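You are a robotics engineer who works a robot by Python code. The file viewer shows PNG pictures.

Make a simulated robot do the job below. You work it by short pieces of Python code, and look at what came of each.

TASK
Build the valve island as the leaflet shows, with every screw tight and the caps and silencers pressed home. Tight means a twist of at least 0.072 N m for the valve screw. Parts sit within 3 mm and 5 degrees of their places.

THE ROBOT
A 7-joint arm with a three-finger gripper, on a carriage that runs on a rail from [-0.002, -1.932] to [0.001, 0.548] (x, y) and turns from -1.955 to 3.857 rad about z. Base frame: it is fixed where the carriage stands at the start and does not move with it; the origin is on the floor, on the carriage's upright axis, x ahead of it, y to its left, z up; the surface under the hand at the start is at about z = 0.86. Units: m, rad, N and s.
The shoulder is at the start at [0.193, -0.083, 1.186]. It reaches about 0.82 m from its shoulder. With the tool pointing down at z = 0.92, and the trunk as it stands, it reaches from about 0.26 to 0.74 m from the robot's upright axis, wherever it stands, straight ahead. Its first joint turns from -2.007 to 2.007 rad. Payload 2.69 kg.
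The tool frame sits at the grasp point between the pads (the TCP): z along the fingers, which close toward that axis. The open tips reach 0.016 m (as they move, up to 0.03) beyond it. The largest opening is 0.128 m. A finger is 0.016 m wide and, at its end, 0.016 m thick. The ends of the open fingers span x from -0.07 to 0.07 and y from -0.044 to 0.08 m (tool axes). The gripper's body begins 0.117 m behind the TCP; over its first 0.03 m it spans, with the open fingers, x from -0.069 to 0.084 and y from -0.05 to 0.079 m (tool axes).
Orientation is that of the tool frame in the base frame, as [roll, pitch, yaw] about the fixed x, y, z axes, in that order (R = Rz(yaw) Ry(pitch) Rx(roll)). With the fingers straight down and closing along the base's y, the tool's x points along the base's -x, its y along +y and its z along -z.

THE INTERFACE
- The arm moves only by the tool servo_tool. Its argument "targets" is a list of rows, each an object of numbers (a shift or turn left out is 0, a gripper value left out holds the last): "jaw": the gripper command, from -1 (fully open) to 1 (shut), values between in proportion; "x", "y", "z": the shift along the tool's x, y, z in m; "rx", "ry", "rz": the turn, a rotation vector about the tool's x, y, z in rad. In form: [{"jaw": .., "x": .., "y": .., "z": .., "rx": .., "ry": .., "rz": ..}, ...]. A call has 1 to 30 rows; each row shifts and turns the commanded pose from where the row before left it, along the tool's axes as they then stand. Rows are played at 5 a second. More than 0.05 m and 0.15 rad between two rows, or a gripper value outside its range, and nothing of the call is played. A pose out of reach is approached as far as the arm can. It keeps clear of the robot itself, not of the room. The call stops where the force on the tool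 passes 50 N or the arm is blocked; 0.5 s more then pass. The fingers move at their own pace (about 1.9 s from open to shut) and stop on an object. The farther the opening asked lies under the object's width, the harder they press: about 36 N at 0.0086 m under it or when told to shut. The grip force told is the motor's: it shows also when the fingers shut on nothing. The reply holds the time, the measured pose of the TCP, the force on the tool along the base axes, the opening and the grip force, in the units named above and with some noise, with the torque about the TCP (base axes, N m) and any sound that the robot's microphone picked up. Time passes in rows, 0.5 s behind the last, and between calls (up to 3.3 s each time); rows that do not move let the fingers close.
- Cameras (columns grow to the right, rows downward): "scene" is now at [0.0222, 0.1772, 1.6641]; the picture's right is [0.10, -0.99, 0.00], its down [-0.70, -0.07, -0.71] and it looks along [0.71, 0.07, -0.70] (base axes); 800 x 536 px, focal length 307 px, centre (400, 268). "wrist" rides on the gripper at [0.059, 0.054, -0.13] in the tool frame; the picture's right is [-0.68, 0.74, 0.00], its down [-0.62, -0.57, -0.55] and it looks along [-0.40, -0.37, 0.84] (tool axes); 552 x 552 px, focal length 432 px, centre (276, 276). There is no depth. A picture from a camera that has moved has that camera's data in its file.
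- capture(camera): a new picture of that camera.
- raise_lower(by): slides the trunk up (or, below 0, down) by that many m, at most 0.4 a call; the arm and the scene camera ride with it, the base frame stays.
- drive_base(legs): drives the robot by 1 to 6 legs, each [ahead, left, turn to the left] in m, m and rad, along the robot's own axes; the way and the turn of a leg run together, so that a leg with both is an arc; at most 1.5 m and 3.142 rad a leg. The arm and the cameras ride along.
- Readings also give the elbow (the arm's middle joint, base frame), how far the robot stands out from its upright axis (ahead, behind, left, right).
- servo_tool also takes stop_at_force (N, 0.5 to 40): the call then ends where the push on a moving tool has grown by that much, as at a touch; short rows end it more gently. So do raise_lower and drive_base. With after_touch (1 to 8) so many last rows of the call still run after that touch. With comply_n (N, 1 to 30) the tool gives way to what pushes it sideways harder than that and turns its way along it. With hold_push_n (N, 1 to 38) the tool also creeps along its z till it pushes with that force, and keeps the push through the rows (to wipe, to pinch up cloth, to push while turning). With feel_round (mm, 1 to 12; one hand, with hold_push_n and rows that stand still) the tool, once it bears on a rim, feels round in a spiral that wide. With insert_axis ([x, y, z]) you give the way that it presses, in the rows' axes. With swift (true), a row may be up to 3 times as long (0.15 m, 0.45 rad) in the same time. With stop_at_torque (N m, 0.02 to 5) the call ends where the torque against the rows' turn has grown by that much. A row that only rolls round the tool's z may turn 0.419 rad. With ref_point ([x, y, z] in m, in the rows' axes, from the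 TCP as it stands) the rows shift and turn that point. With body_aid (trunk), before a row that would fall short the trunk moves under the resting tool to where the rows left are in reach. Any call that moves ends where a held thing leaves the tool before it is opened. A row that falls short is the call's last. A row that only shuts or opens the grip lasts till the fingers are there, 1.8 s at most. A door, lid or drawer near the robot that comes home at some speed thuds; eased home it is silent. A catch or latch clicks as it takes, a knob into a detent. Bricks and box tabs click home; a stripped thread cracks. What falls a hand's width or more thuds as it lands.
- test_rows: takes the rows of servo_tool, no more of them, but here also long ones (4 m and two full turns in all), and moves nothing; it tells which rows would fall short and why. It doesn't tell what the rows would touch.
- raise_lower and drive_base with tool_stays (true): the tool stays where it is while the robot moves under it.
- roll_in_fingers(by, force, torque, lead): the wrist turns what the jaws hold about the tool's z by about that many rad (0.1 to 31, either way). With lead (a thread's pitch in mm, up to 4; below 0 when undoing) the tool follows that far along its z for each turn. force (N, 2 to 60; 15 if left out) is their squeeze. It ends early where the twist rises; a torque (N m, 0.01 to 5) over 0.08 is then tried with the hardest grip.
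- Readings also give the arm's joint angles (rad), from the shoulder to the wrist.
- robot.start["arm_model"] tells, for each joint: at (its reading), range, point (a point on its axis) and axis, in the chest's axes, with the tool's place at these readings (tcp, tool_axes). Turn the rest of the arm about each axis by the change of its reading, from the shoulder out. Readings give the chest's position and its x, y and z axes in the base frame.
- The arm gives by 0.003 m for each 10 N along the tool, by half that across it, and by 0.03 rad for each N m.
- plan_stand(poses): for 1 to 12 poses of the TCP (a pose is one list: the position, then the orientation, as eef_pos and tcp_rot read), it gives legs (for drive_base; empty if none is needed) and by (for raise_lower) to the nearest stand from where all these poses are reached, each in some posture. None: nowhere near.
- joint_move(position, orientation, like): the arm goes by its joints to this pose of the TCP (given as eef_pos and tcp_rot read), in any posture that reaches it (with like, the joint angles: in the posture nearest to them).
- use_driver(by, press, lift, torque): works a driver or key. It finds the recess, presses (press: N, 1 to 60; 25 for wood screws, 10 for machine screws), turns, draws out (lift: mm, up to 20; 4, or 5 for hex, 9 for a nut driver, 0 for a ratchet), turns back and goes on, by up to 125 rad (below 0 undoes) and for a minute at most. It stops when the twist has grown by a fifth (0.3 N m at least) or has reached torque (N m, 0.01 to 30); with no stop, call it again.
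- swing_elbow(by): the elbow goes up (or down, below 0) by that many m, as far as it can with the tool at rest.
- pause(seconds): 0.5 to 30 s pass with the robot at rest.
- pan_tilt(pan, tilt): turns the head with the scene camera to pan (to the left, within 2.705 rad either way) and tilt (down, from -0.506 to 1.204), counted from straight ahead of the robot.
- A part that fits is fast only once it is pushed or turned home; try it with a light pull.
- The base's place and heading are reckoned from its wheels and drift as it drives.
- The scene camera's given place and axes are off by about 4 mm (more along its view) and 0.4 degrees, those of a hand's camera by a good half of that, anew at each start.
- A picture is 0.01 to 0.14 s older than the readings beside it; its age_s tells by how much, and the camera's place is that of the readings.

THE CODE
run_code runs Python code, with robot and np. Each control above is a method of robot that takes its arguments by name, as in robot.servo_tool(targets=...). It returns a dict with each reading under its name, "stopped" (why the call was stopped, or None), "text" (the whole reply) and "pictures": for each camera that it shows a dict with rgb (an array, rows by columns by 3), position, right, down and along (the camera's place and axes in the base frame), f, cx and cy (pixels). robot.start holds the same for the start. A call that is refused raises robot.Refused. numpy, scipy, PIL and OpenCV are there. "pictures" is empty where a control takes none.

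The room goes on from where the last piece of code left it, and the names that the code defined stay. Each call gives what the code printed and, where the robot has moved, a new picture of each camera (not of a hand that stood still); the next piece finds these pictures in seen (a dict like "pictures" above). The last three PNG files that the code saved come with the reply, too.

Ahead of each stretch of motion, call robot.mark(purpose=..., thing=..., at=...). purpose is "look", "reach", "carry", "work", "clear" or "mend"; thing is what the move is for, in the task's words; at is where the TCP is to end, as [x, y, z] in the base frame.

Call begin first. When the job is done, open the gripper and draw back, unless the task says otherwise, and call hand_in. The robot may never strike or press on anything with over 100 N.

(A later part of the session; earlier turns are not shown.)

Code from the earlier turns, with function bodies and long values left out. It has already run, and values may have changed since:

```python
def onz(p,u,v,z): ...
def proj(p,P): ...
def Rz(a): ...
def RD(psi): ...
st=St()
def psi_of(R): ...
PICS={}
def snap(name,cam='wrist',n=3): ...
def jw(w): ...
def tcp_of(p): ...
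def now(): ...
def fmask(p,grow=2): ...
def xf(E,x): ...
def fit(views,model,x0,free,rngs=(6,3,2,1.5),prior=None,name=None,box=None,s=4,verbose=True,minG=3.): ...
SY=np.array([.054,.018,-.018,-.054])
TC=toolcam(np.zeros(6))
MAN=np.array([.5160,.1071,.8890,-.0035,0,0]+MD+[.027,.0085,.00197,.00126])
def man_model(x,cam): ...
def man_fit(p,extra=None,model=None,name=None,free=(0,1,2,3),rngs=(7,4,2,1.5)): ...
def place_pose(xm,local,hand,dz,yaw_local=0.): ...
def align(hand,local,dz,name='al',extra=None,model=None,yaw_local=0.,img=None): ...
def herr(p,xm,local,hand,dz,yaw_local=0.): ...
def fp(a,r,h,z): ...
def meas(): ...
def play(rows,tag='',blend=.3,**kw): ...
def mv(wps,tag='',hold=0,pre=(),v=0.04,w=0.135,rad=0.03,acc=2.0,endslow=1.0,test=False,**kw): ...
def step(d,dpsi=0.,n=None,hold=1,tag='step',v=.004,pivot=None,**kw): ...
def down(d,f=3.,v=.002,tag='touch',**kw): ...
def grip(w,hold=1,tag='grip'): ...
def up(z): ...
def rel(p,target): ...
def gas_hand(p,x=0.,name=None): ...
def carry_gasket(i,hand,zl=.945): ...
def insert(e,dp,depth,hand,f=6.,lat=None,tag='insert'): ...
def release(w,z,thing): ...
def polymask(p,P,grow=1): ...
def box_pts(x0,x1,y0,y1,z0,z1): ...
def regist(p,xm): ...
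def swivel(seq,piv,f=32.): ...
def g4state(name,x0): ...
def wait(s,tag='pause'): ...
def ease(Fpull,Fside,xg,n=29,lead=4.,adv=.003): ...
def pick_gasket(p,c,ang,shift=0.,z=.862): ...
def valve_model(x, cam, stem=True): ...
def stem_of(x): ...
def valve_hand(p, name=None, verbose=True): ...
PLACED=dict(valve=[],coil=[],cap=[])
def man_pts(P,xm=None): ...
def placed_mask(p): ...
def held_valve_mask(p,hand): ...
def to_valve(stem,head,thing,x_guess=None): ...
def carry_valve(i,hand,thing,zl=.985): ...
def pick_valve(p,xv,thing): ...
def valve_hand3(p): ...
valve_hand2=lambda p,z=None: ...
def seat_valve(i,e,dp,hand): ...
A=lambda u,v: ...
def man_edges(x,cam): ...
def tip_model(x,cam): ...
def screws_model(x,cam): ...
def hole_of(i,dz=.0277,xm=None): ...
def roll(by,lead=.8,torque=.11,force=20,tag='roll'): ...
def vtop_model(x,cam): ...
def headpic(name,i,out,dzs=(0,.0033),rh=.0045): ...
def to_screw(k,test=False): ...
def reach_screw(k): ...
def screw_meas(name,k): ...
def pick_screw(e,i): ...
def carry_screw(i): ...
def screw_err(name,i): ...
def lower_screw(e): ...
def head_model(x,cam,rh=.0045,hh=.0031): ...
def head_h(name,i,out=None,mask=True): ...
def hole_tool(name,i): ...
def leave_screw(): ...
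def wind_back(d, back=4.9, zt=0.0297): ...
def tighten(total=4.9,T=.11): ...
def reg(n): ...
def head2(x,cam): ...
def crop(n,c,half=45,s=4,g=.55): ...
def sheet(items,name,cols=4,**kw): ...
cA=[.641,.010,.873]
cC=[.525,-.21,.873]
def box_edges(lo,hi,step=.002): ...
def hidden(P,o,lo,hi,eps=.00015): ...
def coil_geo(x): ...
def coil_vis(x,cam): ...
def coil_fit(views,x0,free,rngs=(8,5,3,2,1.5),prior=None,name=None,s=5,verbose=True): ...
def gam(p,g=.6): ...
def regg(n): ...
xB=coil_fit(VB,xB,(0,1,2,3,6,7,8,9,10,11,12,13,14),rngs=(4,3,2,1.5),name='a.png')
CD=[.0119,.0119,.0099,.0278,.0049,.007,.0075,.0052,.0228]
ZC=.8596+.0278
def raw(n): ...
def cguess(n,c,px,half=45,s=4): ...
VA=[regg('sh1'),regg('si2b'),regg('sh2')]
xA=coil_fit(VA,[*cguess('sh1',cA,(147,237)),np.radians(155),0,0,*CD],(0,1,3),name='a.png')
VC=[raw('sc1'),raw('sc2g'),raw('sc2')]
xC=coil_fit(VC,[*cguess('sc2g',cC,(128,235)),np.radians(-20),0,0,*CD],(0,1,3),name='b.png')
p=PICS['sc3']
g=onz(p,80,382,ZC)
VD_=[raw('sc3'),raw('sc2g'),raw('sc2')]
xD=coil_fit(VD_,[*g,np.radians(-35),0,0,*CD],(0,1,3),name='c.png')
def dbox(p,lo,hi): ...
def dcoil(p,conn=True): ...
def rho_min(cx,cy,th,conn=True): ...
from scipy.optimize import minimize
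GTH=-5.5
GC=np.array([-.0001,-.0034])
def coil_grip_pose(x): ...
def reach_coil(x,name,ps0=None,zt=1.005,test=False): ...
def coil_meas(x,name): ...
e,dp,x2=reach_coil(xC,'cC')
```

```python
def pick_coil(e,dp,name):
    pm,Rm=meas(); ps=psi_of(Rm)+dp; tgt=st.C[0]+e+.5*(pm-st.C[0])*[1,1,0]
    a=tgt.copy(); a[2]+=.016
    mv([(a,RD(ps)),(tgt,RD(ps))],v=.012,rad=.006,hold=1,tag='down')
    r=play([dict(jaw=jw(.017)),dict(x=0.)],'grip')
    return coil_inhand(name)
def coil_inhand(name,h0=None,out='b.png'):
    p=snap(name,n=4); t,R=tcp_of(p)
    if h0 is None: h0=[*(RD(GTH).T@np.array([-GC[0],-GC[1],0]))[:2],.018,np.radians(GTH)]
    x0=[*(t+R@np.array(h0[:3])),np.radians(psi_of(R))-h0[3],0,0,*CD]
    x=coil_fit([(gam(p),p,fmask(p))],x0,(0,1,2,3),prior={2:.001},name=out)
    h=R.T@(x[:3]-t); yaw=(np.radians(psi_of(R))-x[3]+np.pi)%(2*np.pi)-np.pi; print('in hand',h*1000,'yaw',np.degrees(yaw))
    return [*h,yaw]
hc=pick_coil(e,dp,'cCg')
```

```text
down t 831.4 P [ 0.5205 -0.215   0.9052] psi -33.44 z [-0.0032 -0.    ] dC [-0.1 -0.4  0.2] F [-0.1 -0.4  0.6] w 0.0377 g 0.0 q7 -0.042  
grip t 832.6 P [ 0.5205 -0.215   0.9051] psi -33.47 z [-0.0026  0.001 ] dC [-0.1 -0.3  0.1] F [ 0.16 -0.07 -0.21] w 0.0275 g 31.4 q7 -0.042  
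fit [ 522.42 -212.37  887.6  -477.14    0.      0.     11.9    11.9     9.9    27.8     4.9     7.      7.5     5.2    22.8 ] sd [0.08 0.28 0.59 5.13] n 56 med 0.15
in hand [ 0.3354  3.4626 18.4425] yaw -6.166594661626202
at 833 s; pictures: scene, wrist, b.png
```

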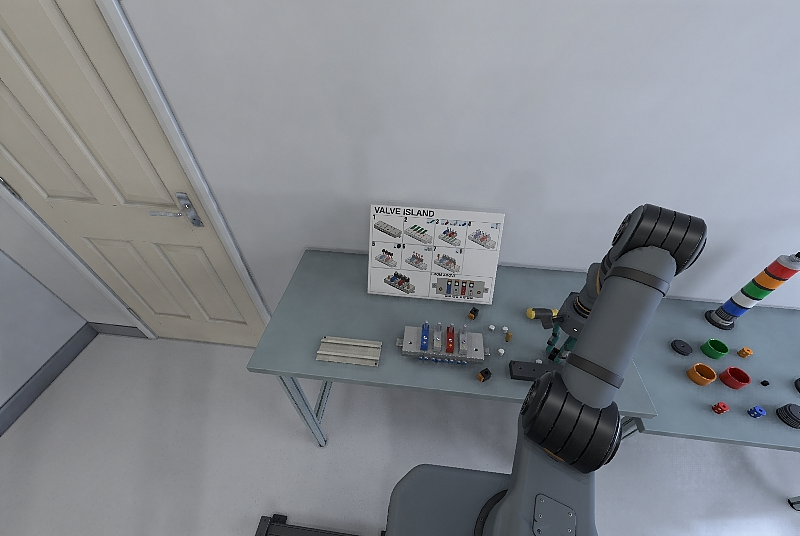

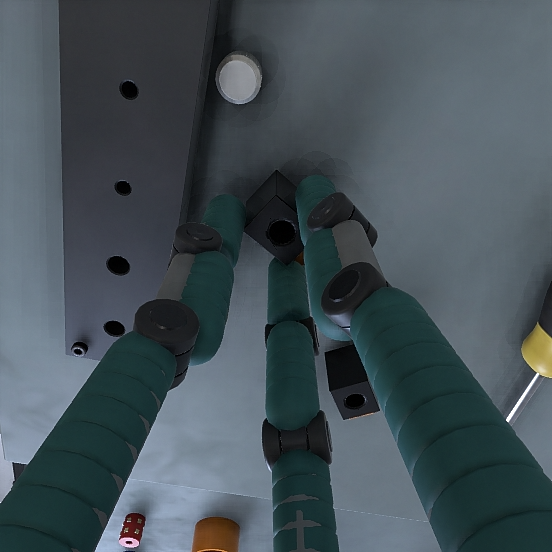

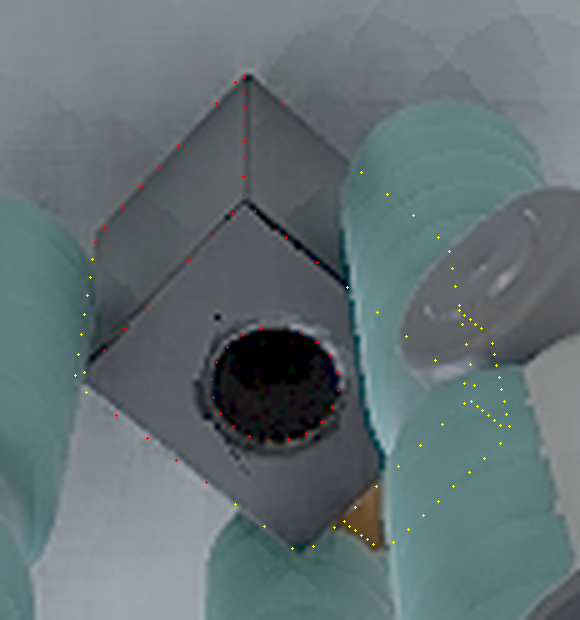

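```python
def carry_coil(i,hc,name,ps0=None,via=None):
    g,R=place_pose(MAN,(.019,SY[i]),hc,.098); p0,R0=st.C; a=psi_of(R0) if ps0 is None else ps0; ps=psi_of(R)
    Rm=lambda f: RD(a+(ps-a)*f)
    robot.mark(purpose='carry',thing='coil',at=list(g-[0,0,.0425]))
    u=(g-p0)*[1,1,0]; L=np.linalg.norm(u); u/=L
    w0=p0.copy(); w0[2]=.965
    m=p0+u*min(L*.45,L-.05); m[2]=1.022; m2=g-u*.02; m2[2]=1.02
    mv([(w0,Rm(0.02)),(m,Rm(.5)),(m2,Rm(.97)),(g,Rm(1))],hold=2,v=.035,w=.14,rad=.025,tag='carry')
    return coil_err(i,hc,name)
def coil_err(i,hc,name):
    h=coil_inhand(name,hc); p=PICS[name]; t,R=tcp_of(p); c=t+R@np.array(h[:3])
    cm=polymask(p,c+box_pts(-.012,.019,-.010,.010,-.028,0),4)
    xm=man_fit(p,placed_mask(p)|cm,name='a.png')
    c0=man_pts([[0,SY[i],.0277]],xm)[0]
    xv=fit([(p,p,fmask(p)|cm)],vtop_model,[*c0,xm[3],0,0],(0,1,3),rngs=(3,2,1.5),prior={3:.01},name='c.png')
    s=xf(np.array([[.019,0,0,0,0,1.]]),xv)[0,:3]; s0=man_pts([[.019,SY[i],.0277]],xm)[0]; print('stem by valve - by manifold',(s-s0)*1000)
    e,dp=herr(p,xm,(.019,SY[i]),h,.0277+.0278); e=e+(s-s0)*[.7,.7,0]+R[:,2]*[-.028,-.028,0]
    print('e',e*1000); return e,dp,h
e,dp,hc=carry_coil(3,hc,'hc3')
```

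```text
carry t 835.6 P [0.5333 0.0497 1.0078] psi -6.11 z [ 0.0013 -0.0015] dC [-0.7  0.2  1.3] F [-0.27 -0.26 -0.29] w 0.027 g 30.5 q7 0.026  
fit [533.16  52.87 989.46   7.54   0.     0.    11.9   11.9    9.9   27.8    4.9    7.     7.5    5.2   22.8 ] sd [0.21 0.25 0.65 5.39] n 55 med 0.20
in hand [ 0.3493  3.3041 18.5033] yaw -6.550092635014136
fit [515.71 106.99 889.47  -3.4    0.     0.    42.   115.     2.63  12.    36.   -15.2   94.     4.5   27.     8.5    1.97   1.26] sd [0.08 0.19 0.36 1.22] n 72 med 0.11
fit [515.82  52.96 917.17  -5.1    0.     0.  ] sd [0.05 0.04 1.8 ] n 88 med 0.09
stem by valve - by manifold [ 0.3002 -0.057   0.    ]
err mm [  1.3594   0.0564 -44.4901] dpsi -0.63 tilt [ 0.0017 -0.0013]
e [  1.5207   0.0516 -44.4901]
at 836 s; pictures: scene, wrist, b.png, a.png, c.png
```

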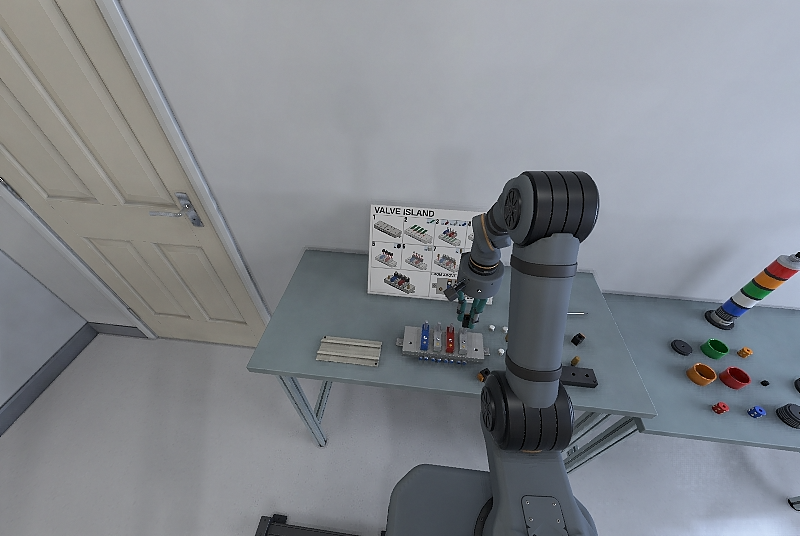

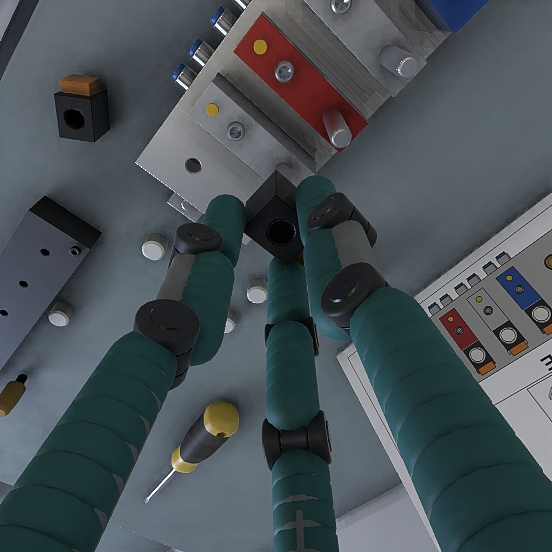

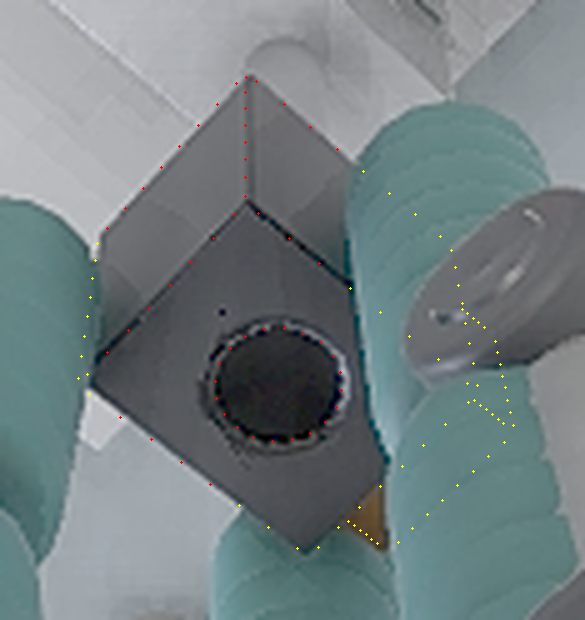

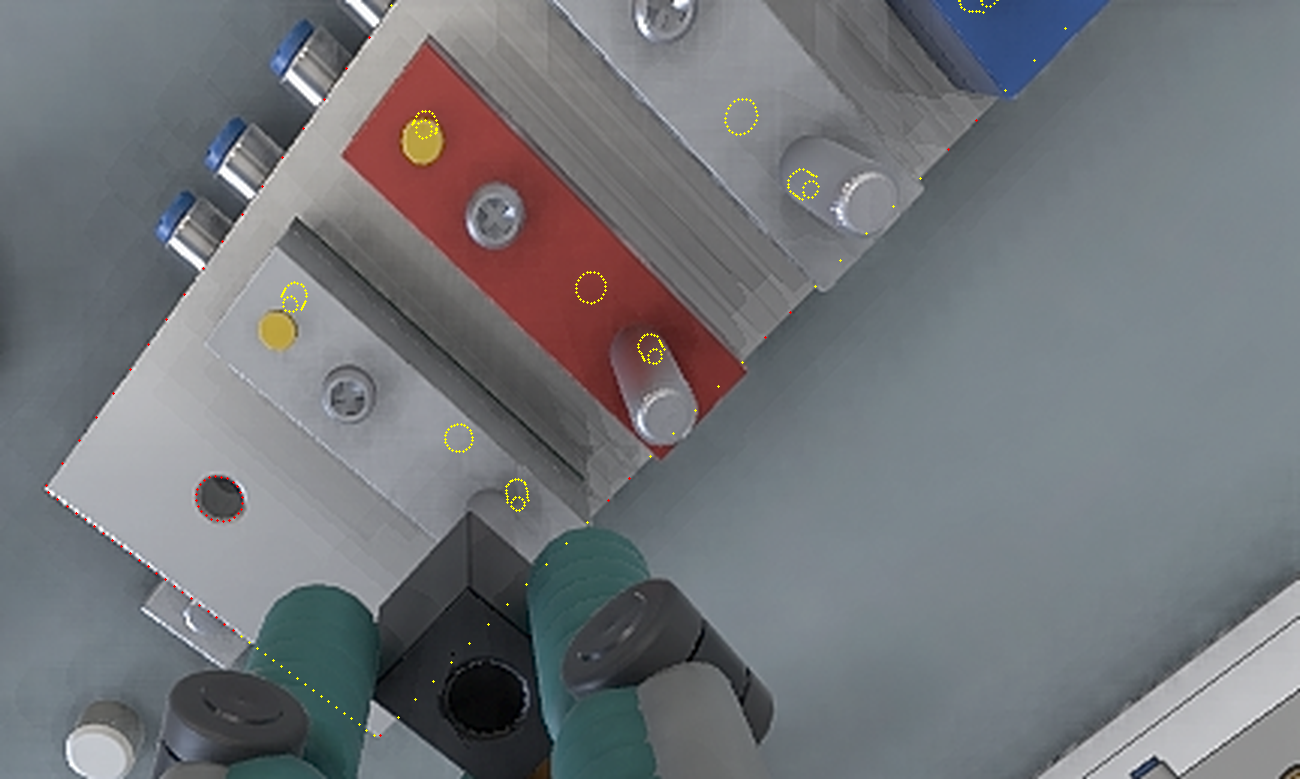

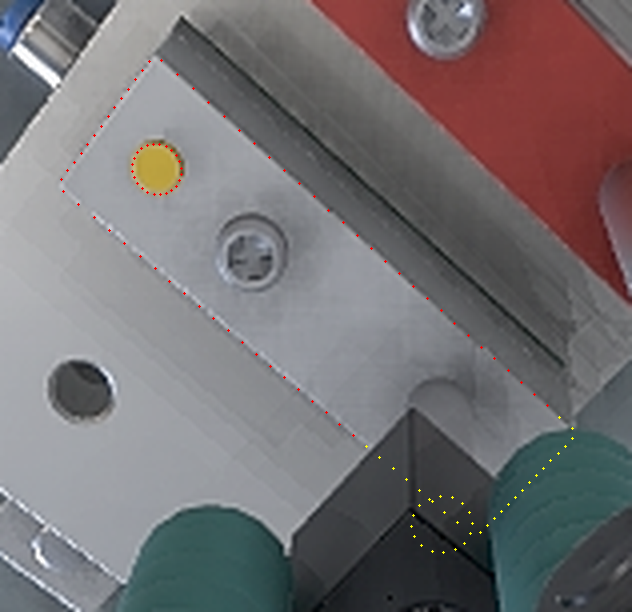

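```python
def seat_coil(e,dp,hc,i,name):
    pm,Rm=meas(); d=np.array([e[0],e[1],0])+.5*(pm-st.C[0])*[1,1,0]
    r=insert(d,dp,-e[2]+.002+(st.C[0][2]-pm[2]),hc,f=6.)
    h=coil_inhand(name,hc); p=PICS[name]; t,R=tcp_of(p); c=t+R@np.array(h[:3])
    xm=man_fit(p,placed_mask(p)|polymask(p,c+box_pts(-.012,.019,-.010,.010,-.028,0),4))
    return herr(p,xm,(.019,SY[i]),h,.0277+.0278)
e,dp=seat_coil(e,dp,hc,3,'pc3')
```

```text
insert t 839.8 P [0.5346 0.05   0.9638] psi -6.68 z [ 0.0024 -0.0016] dC [-0.5  0.3 -0. ] F [1.  0.6 1.3] w 0.027 g 30.4 q7 0.08 STOP: stopped in row 17: the force on the tool changed by as much as was asked; the commanded pose now lies on the row's line, as far along as the tool got 
fit [534.73  53.19 945.81  -6.96   0.     0.    11.9   11.9    9.9   27.8    4.9    7.     7.5    5.2   22.8 ] sd [0.22 0.27 0.7  7.01] n 52 med 0.22
in hand [ 0.5277  3.3719 18.8628] yaw -6.221529744804418
fit [515.4  107.4  890.3   -3.06   0.     0.    42.   115.     2.63  12.    36.   -15.2   94.     4.5   27.     8.5    1.97   1.26] sd [0.07 0.15 0.23 0.92] n 68 med 0.13
err mm [-0.4955  0.1489 -0.0092] dpsi 0.22 tilt [ 0.002  -0.0013]
at 840 s; pictures: scene, wrist, b.png
```

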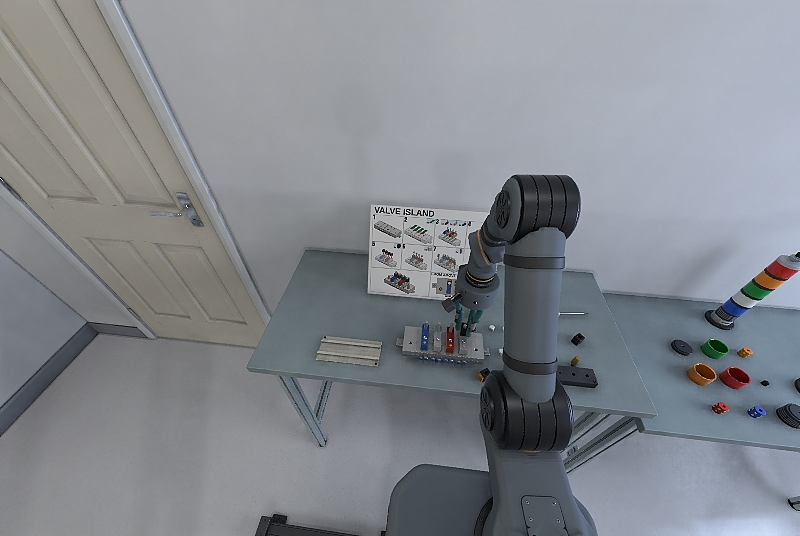

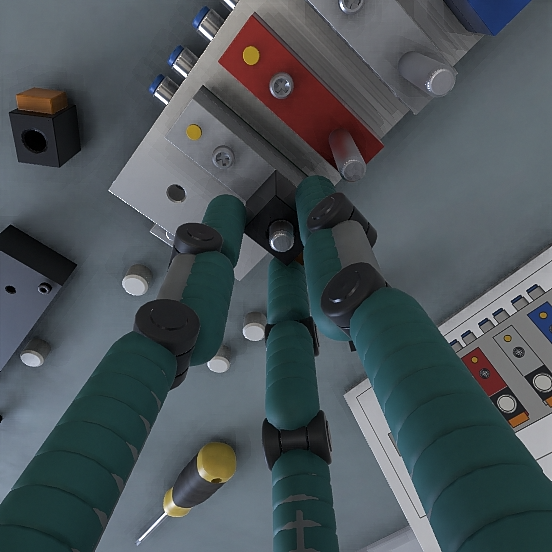

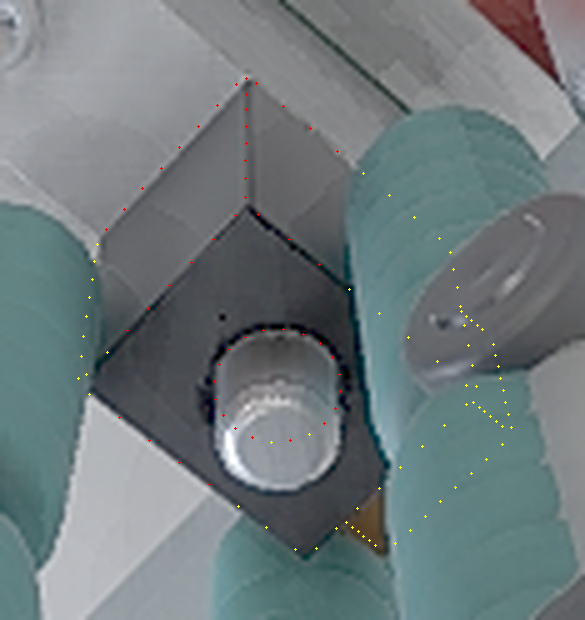

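```python
release(.032,1.0,'coil'); PLACED['coil'].append(3)
def coil_check(name,ids,out='a.png'):
    p=snap(name,n=4); xm=man_fit(p,placed_mask(p)); P=regist(p,xm)
    for i in ids:
        c=man_pts([[.019,SY[i],.0555]])[0]; m=fmask(p)|polymask(p,c+box_pts(-.0045,.0045,-.0045,.0045,0,.010),3)
        x=coil_fit([(gam(p),P,m)],[*c,MAN[3],0,0,*CD],(0,1,3),name=out,verbose=False); print('coil',i,'off',(x[:3]-c)*1000,'yaw %.2f'%np.degrees(x[3]-MAN[3]))
coil_check('kc3',[3])
e,dp,x2=reach_coil(xD,'cD')
```

```text
release t 841.1 P [0.535  0.0483 1.0009] psi -6.69 z [ 0.0049 -0.0006] dC [-0.  -1.   0.7] F [ 0.  -0.1 -0.8] w 0.0326 g 0.1 q7 0.038  
fit [516.59 107.15 889.1   -3.17   0.     0.    42.   115.     2.63  12.    36.   -15.2   94.     4.5   27.     8.5    1.97   1.26] sd [0.08 0.15 0.29 1.01] n 75 med 0.13
coil 3 off [0.7549 0.1639 0.    ] yaw -1.91
hover t 844.1 P [ 0.5769 -0.2967  0.9311] psi -59.41 z [ 0.0008 -0.    ] dC [-0.7  0.3 -0.2] F [ 0.3  0.5 -0.3] w 0.0375 g 0.2 q7 0.201  
fit [ 581.62 -295.38  887.24 -945.63    0.      0.     11.9    11.9     9.9    27.8     4.9     7.      7.5     5.2    22.8 ] sd [0.06 0.18 0.43 4.27] n 85 med 0.17
e [  1.476    0.5787 -26.0669] psi -59.680810534630844 -59.43047586604741
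at 844 s; pictures: scene, wrist, a.png, b.png
```

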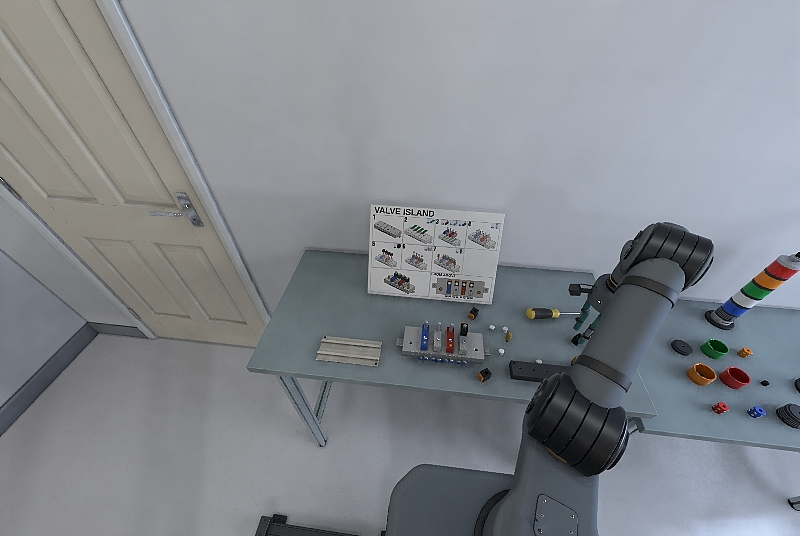

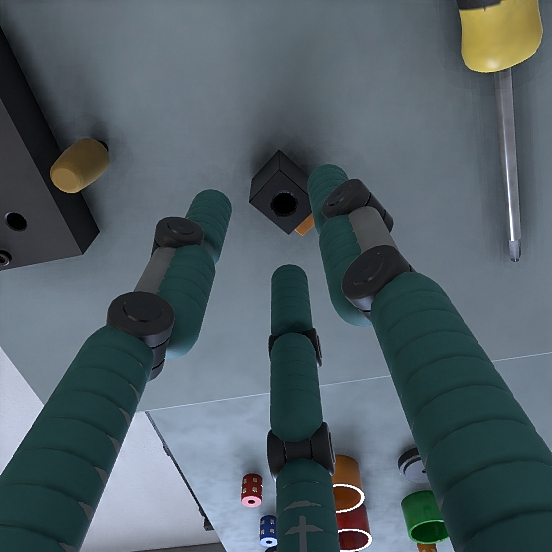

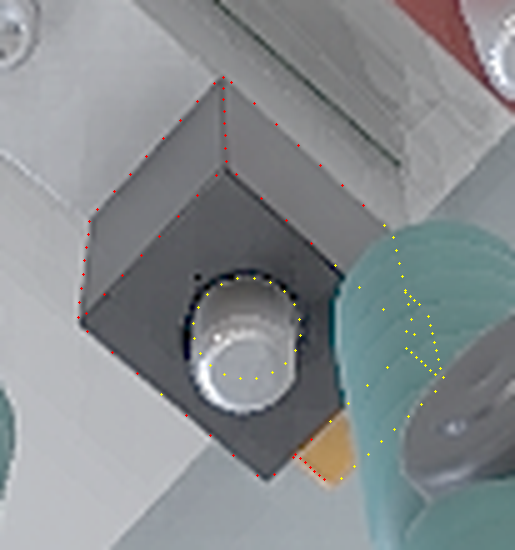

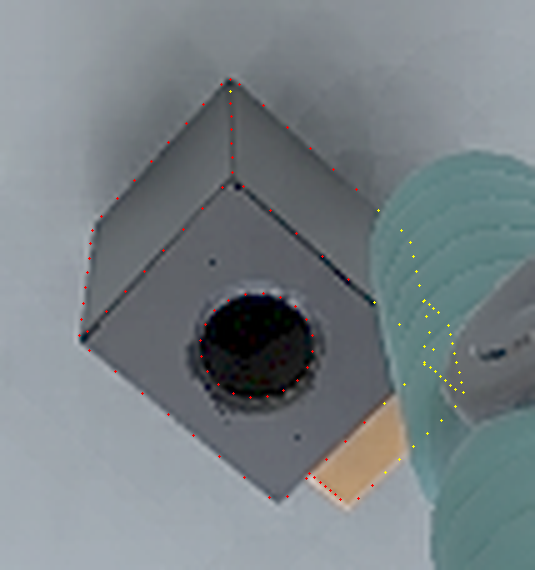

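```python
hc=pick_coil(e,dp,'cDg')
if abs(np.degrees(hc[3])-GTH)<3 and st.r['gripper_width']>.025:
    e,dp,hc=carry_coil(2,hc,'hc2')
```

```text
down t 845.4 P [ 0.579  -0.2971  0.9042] psi -59.39 z [0.001  0.0007] dC [ 0.2 -0.6 -0.7] F [ 0.3 -0.2  0.1] w 0.0375 g 0.1 q7 0.222  
grip t 846.6 P [ 0.579  -0.297   0.9042] psi -59.39 z [0.001  0.0006] dC [ 0.1 -0.4 -0.5] F [ 0.05 -0.05  0.31] w 0.0268 g 31.7 q7 0.222  
fit [ 582.26 -294.6   888.23 -932.45    0.      0.     11.9    11.9     9.9    27.8     4.9     7.      7.5     5.2    22.8 ] sd [0.1  0.32 0.65 5.68] n 53 med 0.22
in hand [ 0.6659  3.7936 16.4827] yaw -5.968466951746486
carry t 850.1 P [0.5357 0.0871 1.0024] psi -6.23 z [-0.0077  0.0026] dC [ 0.7  1.4 -1.2] F [ 0.06  0.42 -0.53] w 0.0268 g 31.8 q7 0.093  
fit [534.54  90.74 987.69 -15.92   0.     0.    11.9   11.9    9.9   27.8    4.9    7.     7.5    5.2   22.8 ] sd [0.17 0.2  0.52 7.67] n 51 med 0.20
in hand [ 1.1338  3.8944 15.6192] yaw -5.38437547926017
fit [515.08 107.76 890.48  -4.6    0.     0.    42.   115.     2.63  12.    36.   -15.2   94.     4.5   27.     8.5    1.97   1.26] sd [0.05 0.29 0.41 0.97] n 77 med 0.17
fit [515.04  89.81 918.18  -3.47   0.     0.  ] sd [0.04 0.05 2.03] n 88 med 0.20
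stem by valve - by manifold [0.0437 0.0698 0.    ]
err mm [ -0.5457  -1.0705 -41.7144] dpsi 0.65 tilt [-0.0066  0.0026]
e [ -0.3296  -1.0944 -41.7144]
at 850 s; pictures: scene, wrist, b.png, a.png, c.png
```

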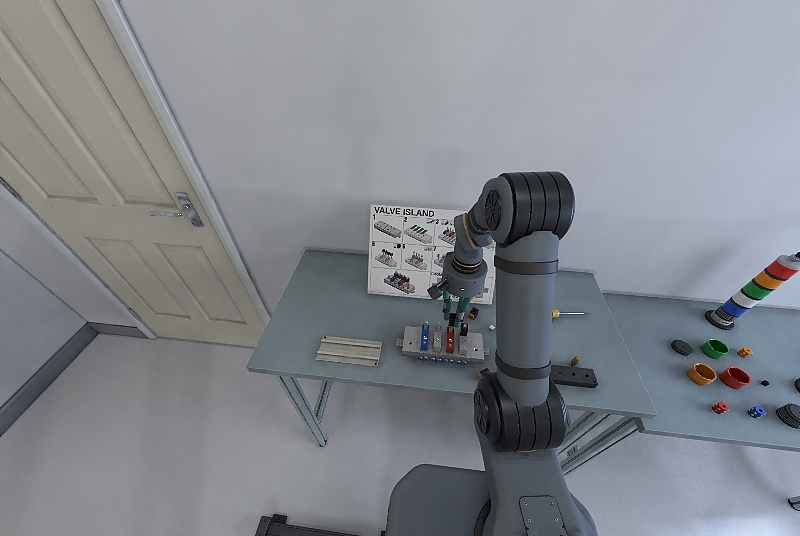

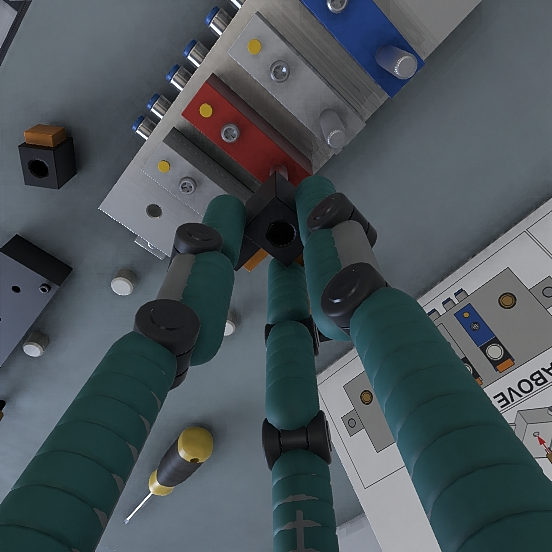

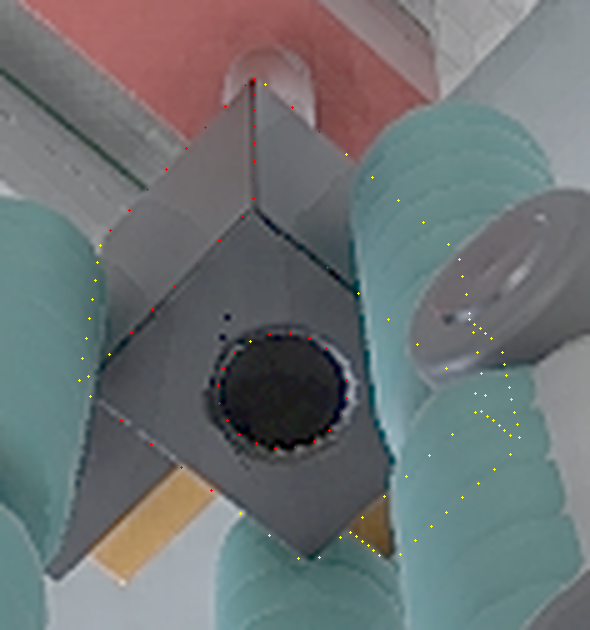

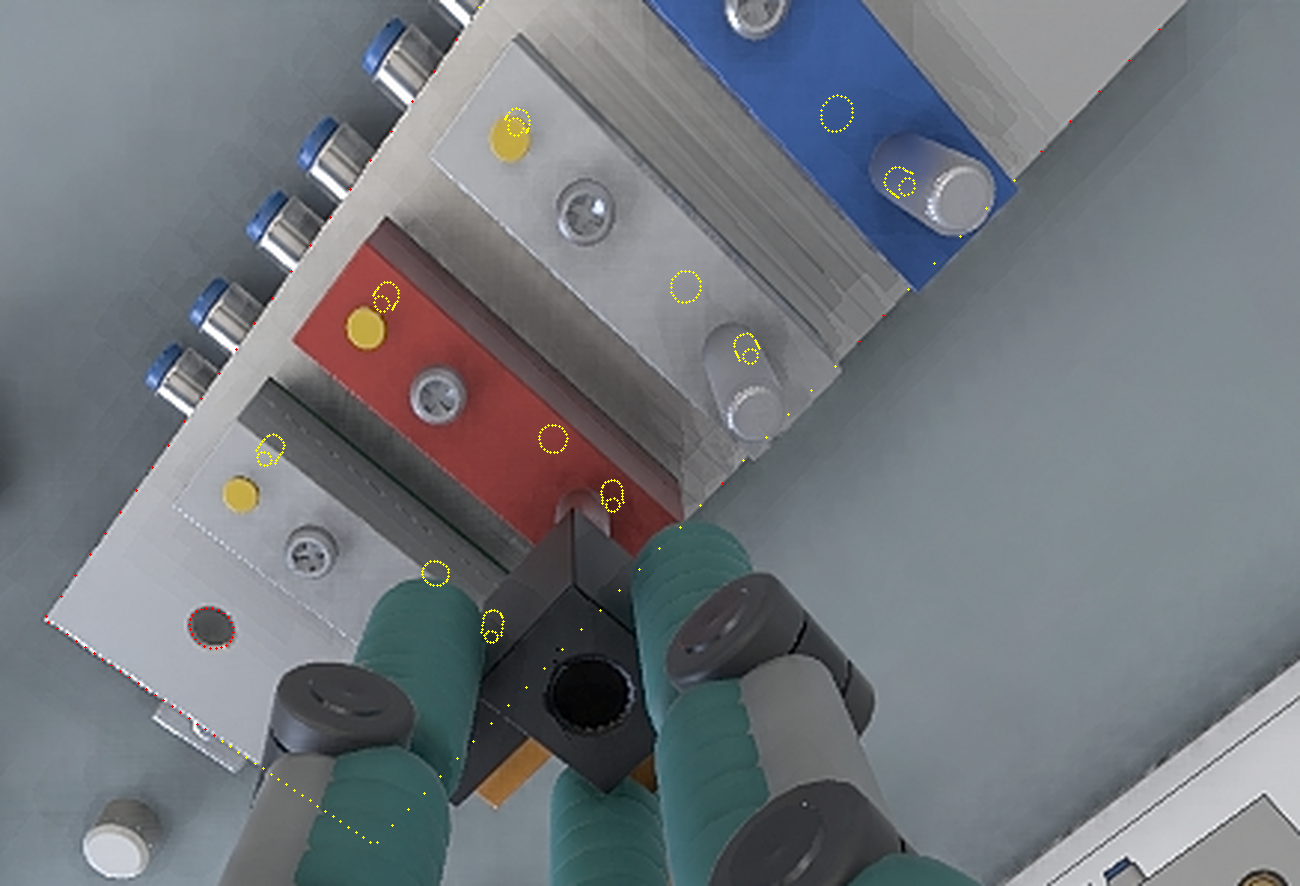

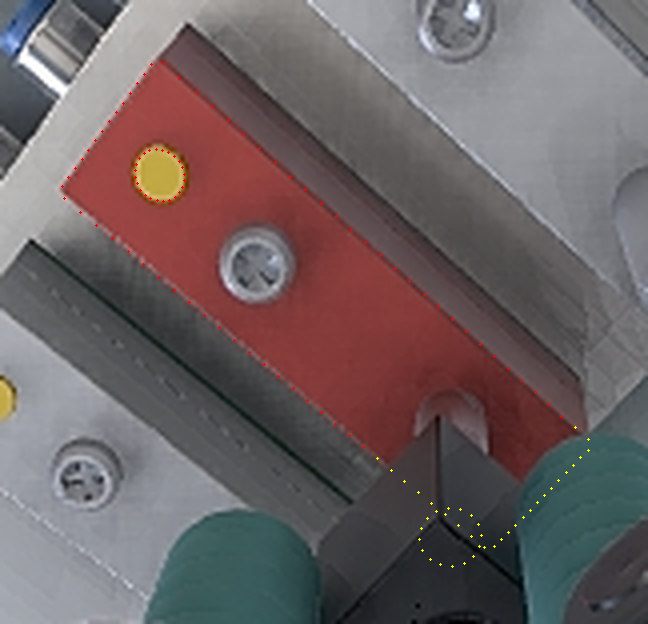

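```python
_ci=coil_inhand
def coil_inhand(name,h0=None,out='b.png'):
    h=_ci(name,h0,out); c=np.array(h[:3]); d=c-TC['position']; d/=d[2]
    s=-((c[:2]-[.0004,.0034])@d[:2])/(d[:2]@d[:2]); c=c+d*s*.8; print('  refined',c*1000); return [*c,h[3]]
e,dp,hc=coil_err(2,hc,'hc2b')
e,dp=seat_coil(e,dp,hc,2,'pc2')
```

```text
fit [534.54  90.75 987.72 -14.42   0.     0.    11.9   11.9    9.9   27.8    4.9    7.     7.5    5.2   22.8 ] sd [0.16 0.2  0.51 8.49] n 52 med 0.20
in hand [ 1.1438  3.8983 15.5941] yaw -5.4706599144941
  refined [ 0.6075  3.4321 16.9462]
fit [515.08 107.76 890.49  -4.57   0.     0.    42.   115.     2.63  12.    36.   -15.2   94.     4.5   27.     8.5    1.97   1.26] sd [0.05 0.29 0.41 0.97] n 77 med 0.17
fit [515.04  89.81 918.19  -3.53   0.     0.  ] sd [0.04 0.05 2.02] n 88 med 0.20
stem by valve - by manifold [0.0448 0.0632 0.    ]
err mm [ -1.0101  -0.5504 -40.3715] dpsi 0.56 tilt [-0.0066  0.0026]
e [ -0.7932  -0.5789 -40.3715]
insert t 854.0 P [0.536  0.0863 0.9632] psi -5.76 z [-0.0049  0.0033] dC [ 1.4  0.5 -0. ] F [-0.3  0.6  0.3] w 0.0268 g 31.5 q7 0.124 STOP: stopped in row 16: the force on the tool changed by as much as was asked; the commanded pose now lies on the row's line, as far along as the tool got 
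fit [535.27  89.25 946.68 -15.26   0.     0.    11.9   11.9    9.9   27.8    4.9    7.     7.5    5.2   22.8 ] sd [0.17 0.22 0.58 5.04] n 51 med 0.15
in hand [ 0.8613  3.6481 16.8532] yaw -4.939338979955284
  refined [ 0.5528  3.3799 17.6337]
fit [516.16 107.21 890.36  -4.34   0.     0.    42.   115.     2.63  12.    36.   -15.2   94.     4.5   27.     8.5    1.97   1.26] sd [0.04 0.23 0.28 0.85] n 77 med 0.17
err mm [-0.4607  0.1725 -0.0401] dpsi 0.63 tilt [-0.0052  0.0036]
at 854 s; pictures: scene, wrist, a.png, c.png, b.png
```

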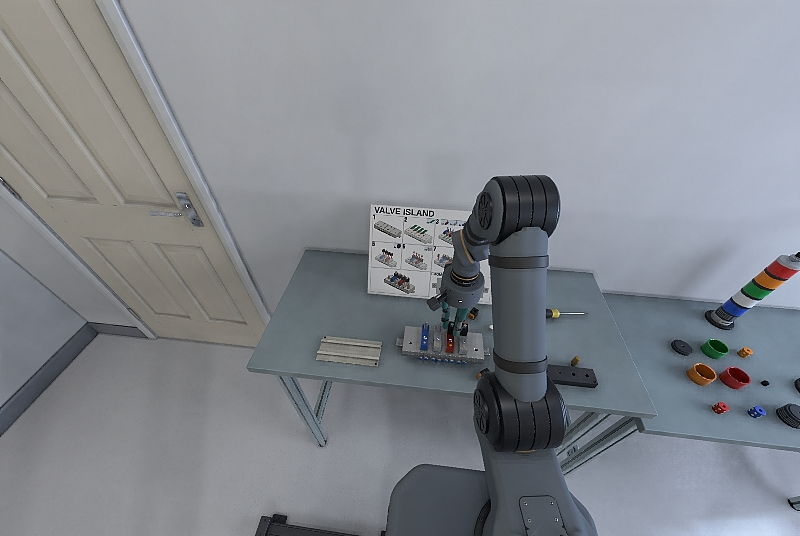

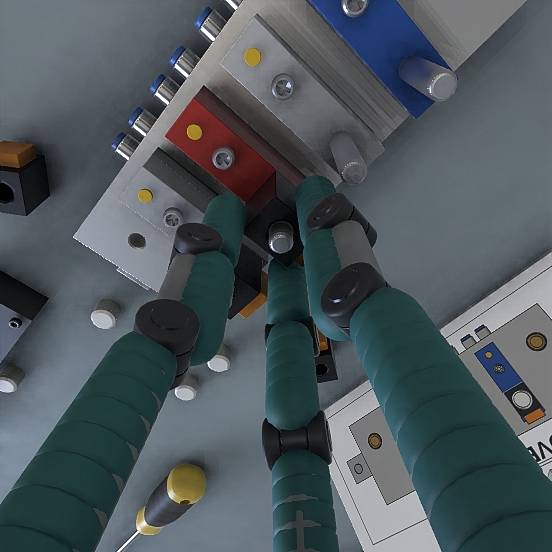

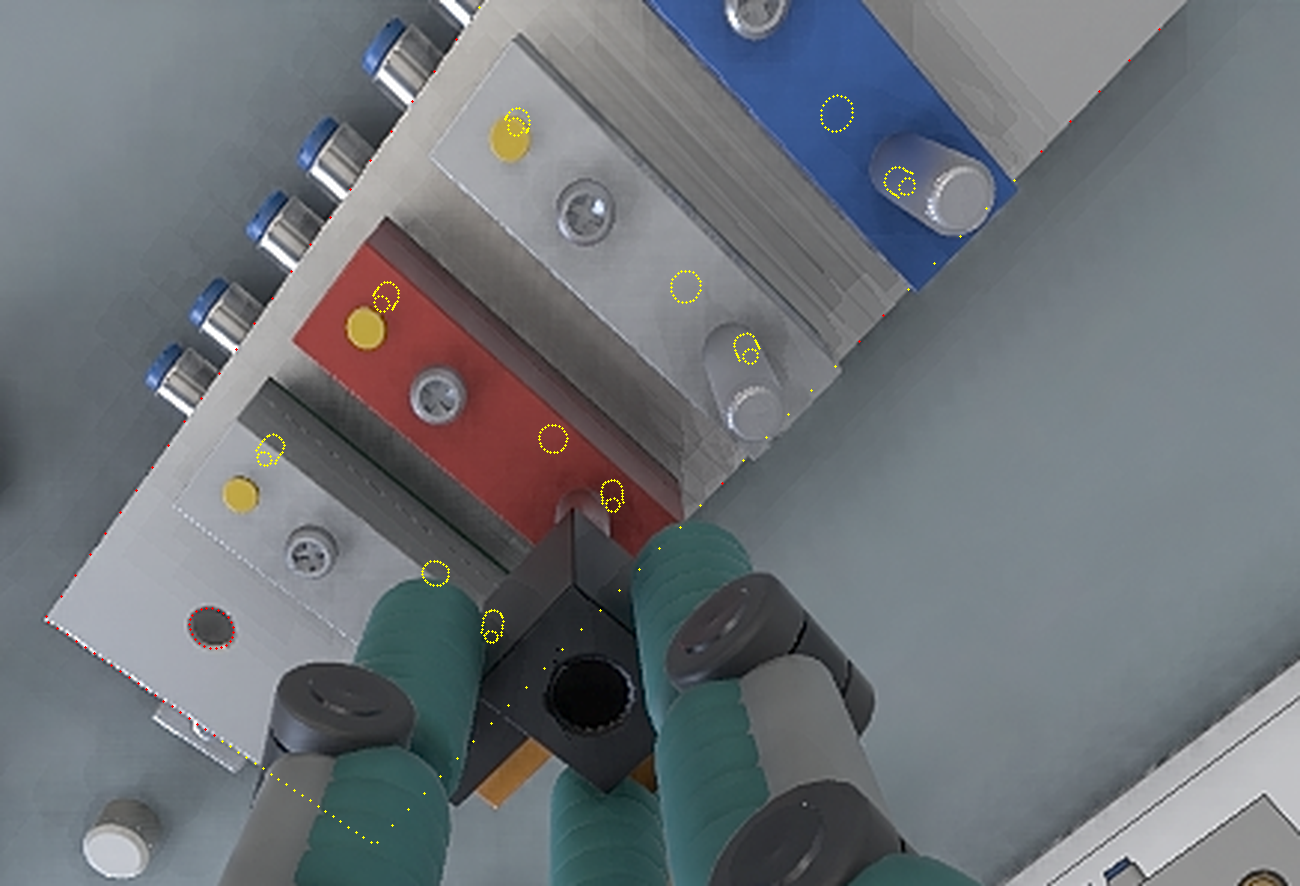

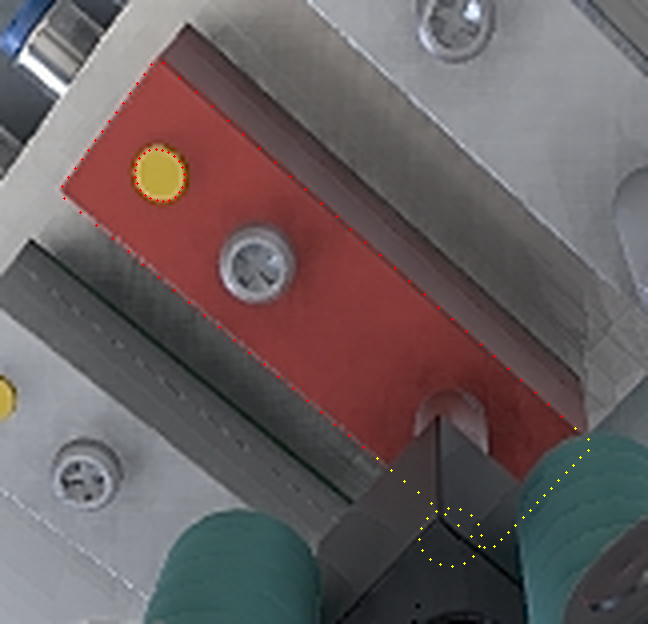

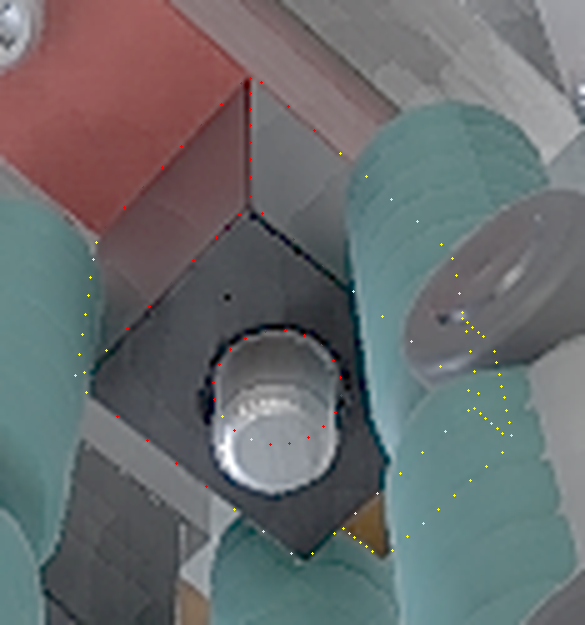

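```python
release(.031,1.0,'coil'); PLACED['coil'].append(2)
coil_check('kc2',[2])
xB[2]=ZC; xB[6:]=CD
reach_coil(xB,'cB',zt=1.003,test=True)
```

```text
release t 855.5 P [0.5366 0.0867 0.9987] psi -5.65 z [-0.0044  0.0029] dC [ 1.4  0.7 -0.9] F [ 0.3 -0.7 -1. ] w 0.0313 g 0.0 q7 0.087  
fit [516.56 108.26 889.66  -0.54   0.     0.    42.   115.     2.63  12.    36.   -15.2   94.     4.5   27.     8.5    1.97   1.26] sd [0.05 0.27 0.39 0.97] n 76 med 0.15
coil 2 off [0.6177 0.4609 0.    ] yaw -1.05
19 every row is in reach
at 856 s; pictures: scene, wrist, a.png
```

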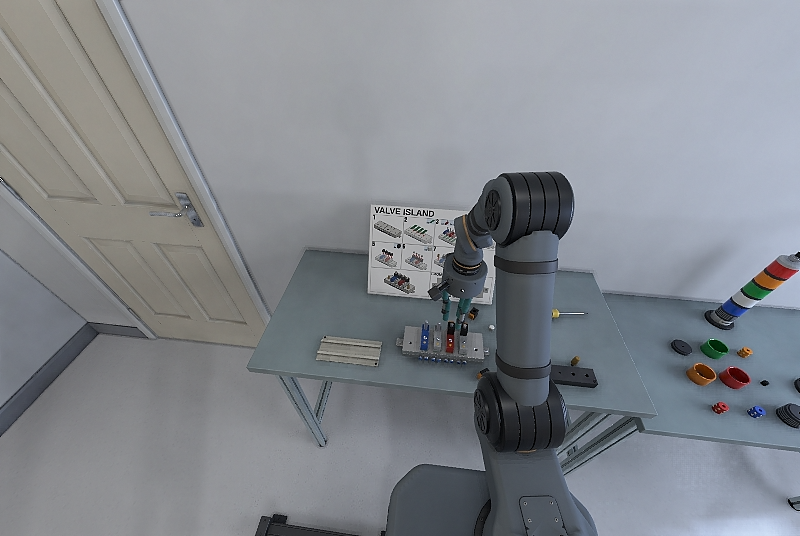

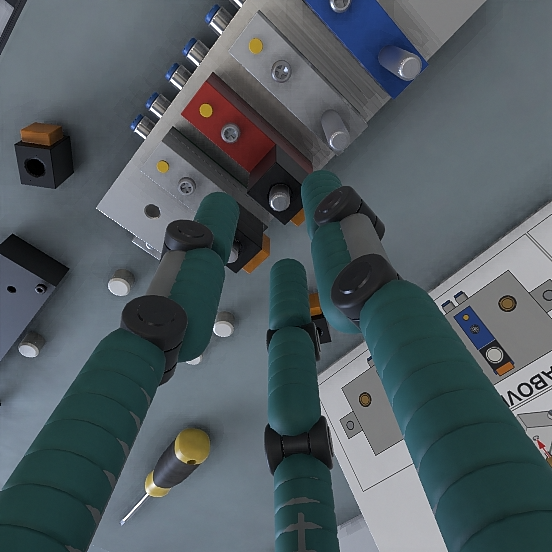

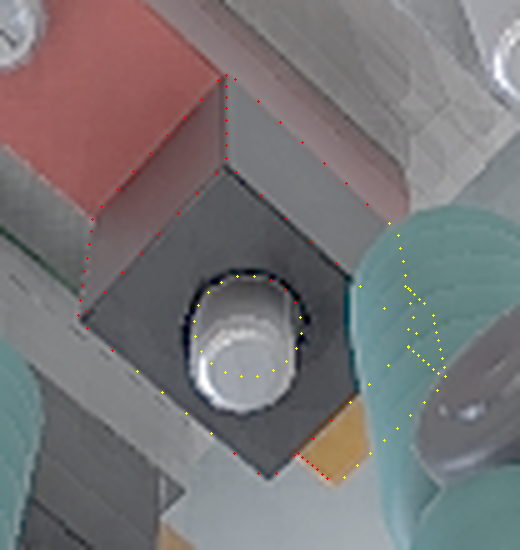

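```python
e,dp,x2=reach_coil(xB,'cB',zt=1.003); print(st.r['joint angles'])
```

```text
hover t 859.5 P [ 0.4385 -0.009   0.9307] psi 117.09 z [-0.0005 -0.0001] dC [ 0.7 -0.8 -0.5] F [-0.1  0.1 -0.4] w 0.0374 g 0.1 q7 -1.908  
fit [ 435.38  -10.65  886.21 2130.5     0.      0.     11.9    11.9     9.9    27.8     4.9     7.      7.5     5.2    22.8 ] sd [0.08 0.22 0.5  5.1 ] n 86 med 0.24
e [ -0.3495   0.4675 -27.0276] psi 116.5683919240242 117.14126407949728
[0.354, -0.525, 0.51, 2.51, -0.03, 0.143, -1.908]
at 860 s; pictures: scene, wrist, b.png
```

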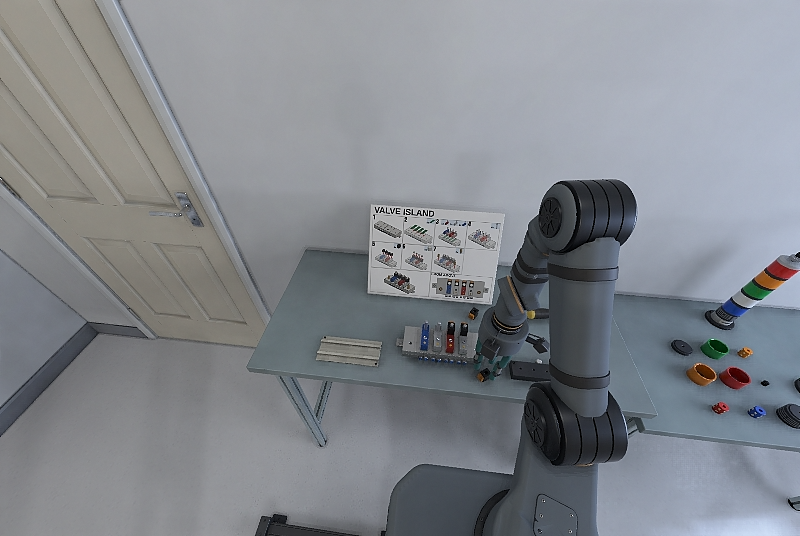

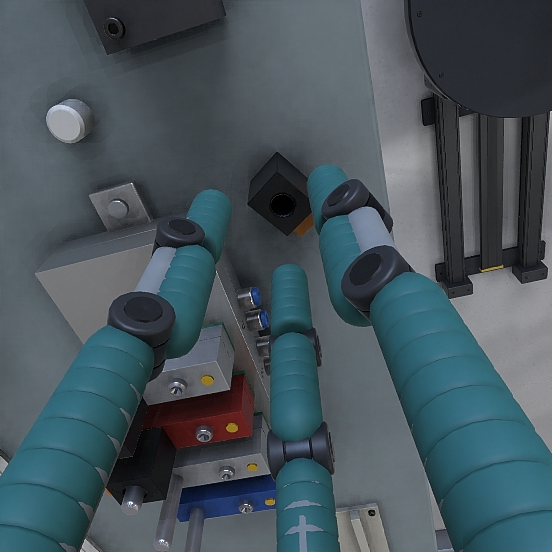

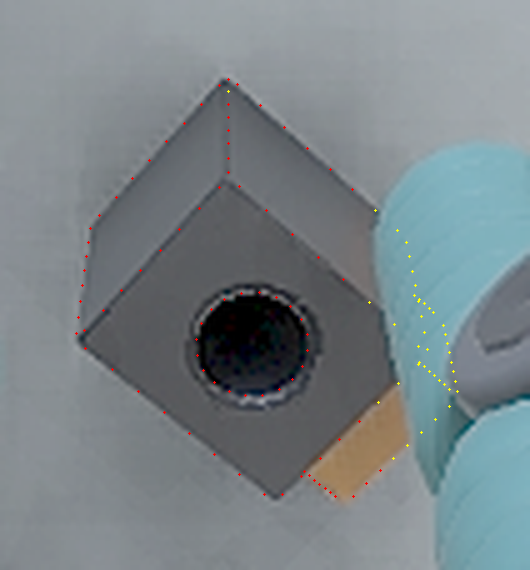

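```python
e[2]+=.0007
hc=pick_coil(e,dp,'cBg'); print(st.r['joint angles'])
def coil_path(i,hc,z0=.965,lean=0.):
    g,R=place_pose(MAN,(.019,SY[i]),hc,.098); p0,R0=st.C; a=psi_of(R0); ps=psi_of(R)
    Rm=lambda f: RD(a+(ps-a)*f)
    u=(g-p0)*[1,1,0]; L=np.linalg.norm(u); u/=L
    w0=p0+u*lean; w0[2]=z0
    m=p0+u*min(L*.45,L-.05); m[2]=1.022; m2=g-u*.02; m2[2]=1.02
    return g,[(w0,Rm(0.02)),(m,Rm(.5)),(m2,Rm(.97)),(g,Rm(1))]
g,wps=coil_path(1,hc,.955,.004); mv(wps,hold=2,v=.035,w=.14,rad=.025,test=True)
```

```text
down t 861.2 P [ 0.4375 -0.0079  0.905 ] psi 116.54 z [-0.0012 -0.0009] dC [-0.2  0.1  0.1] F [ 0.3 -0.8 -0.6] w 0.0374 g 0.0 q7 -1.794  
grip t 862.1 P [ 0.4375 -0.008   0.9051] psi 116.54 z [-0.0012 -0.001 ] dC [-0.2  0.   0.2] F [-0.03  0.07  0.04] w 0.027 g 30.1 q7 -1.794  
fit [ 435.25  -10.51  887.26 2133.39    0.      0.     11.9    11.9     9.9    27.8     4.9     7.      7.5     5.2    22.8 ] sd [0.1  0.24 0.51 5.94] n 52 med 0.20
in hand [ 0.5986  3.4713 18.2302] yaw -5.722717178832291
  refined [ 0.4798  3.3681 18.5322]
[0.482, -0.723, 0.618, 2.457, -0.031, 0.079, -1.794]
21 every row is in reach
at 862 s; pictures: scene, wrist, b.png
```

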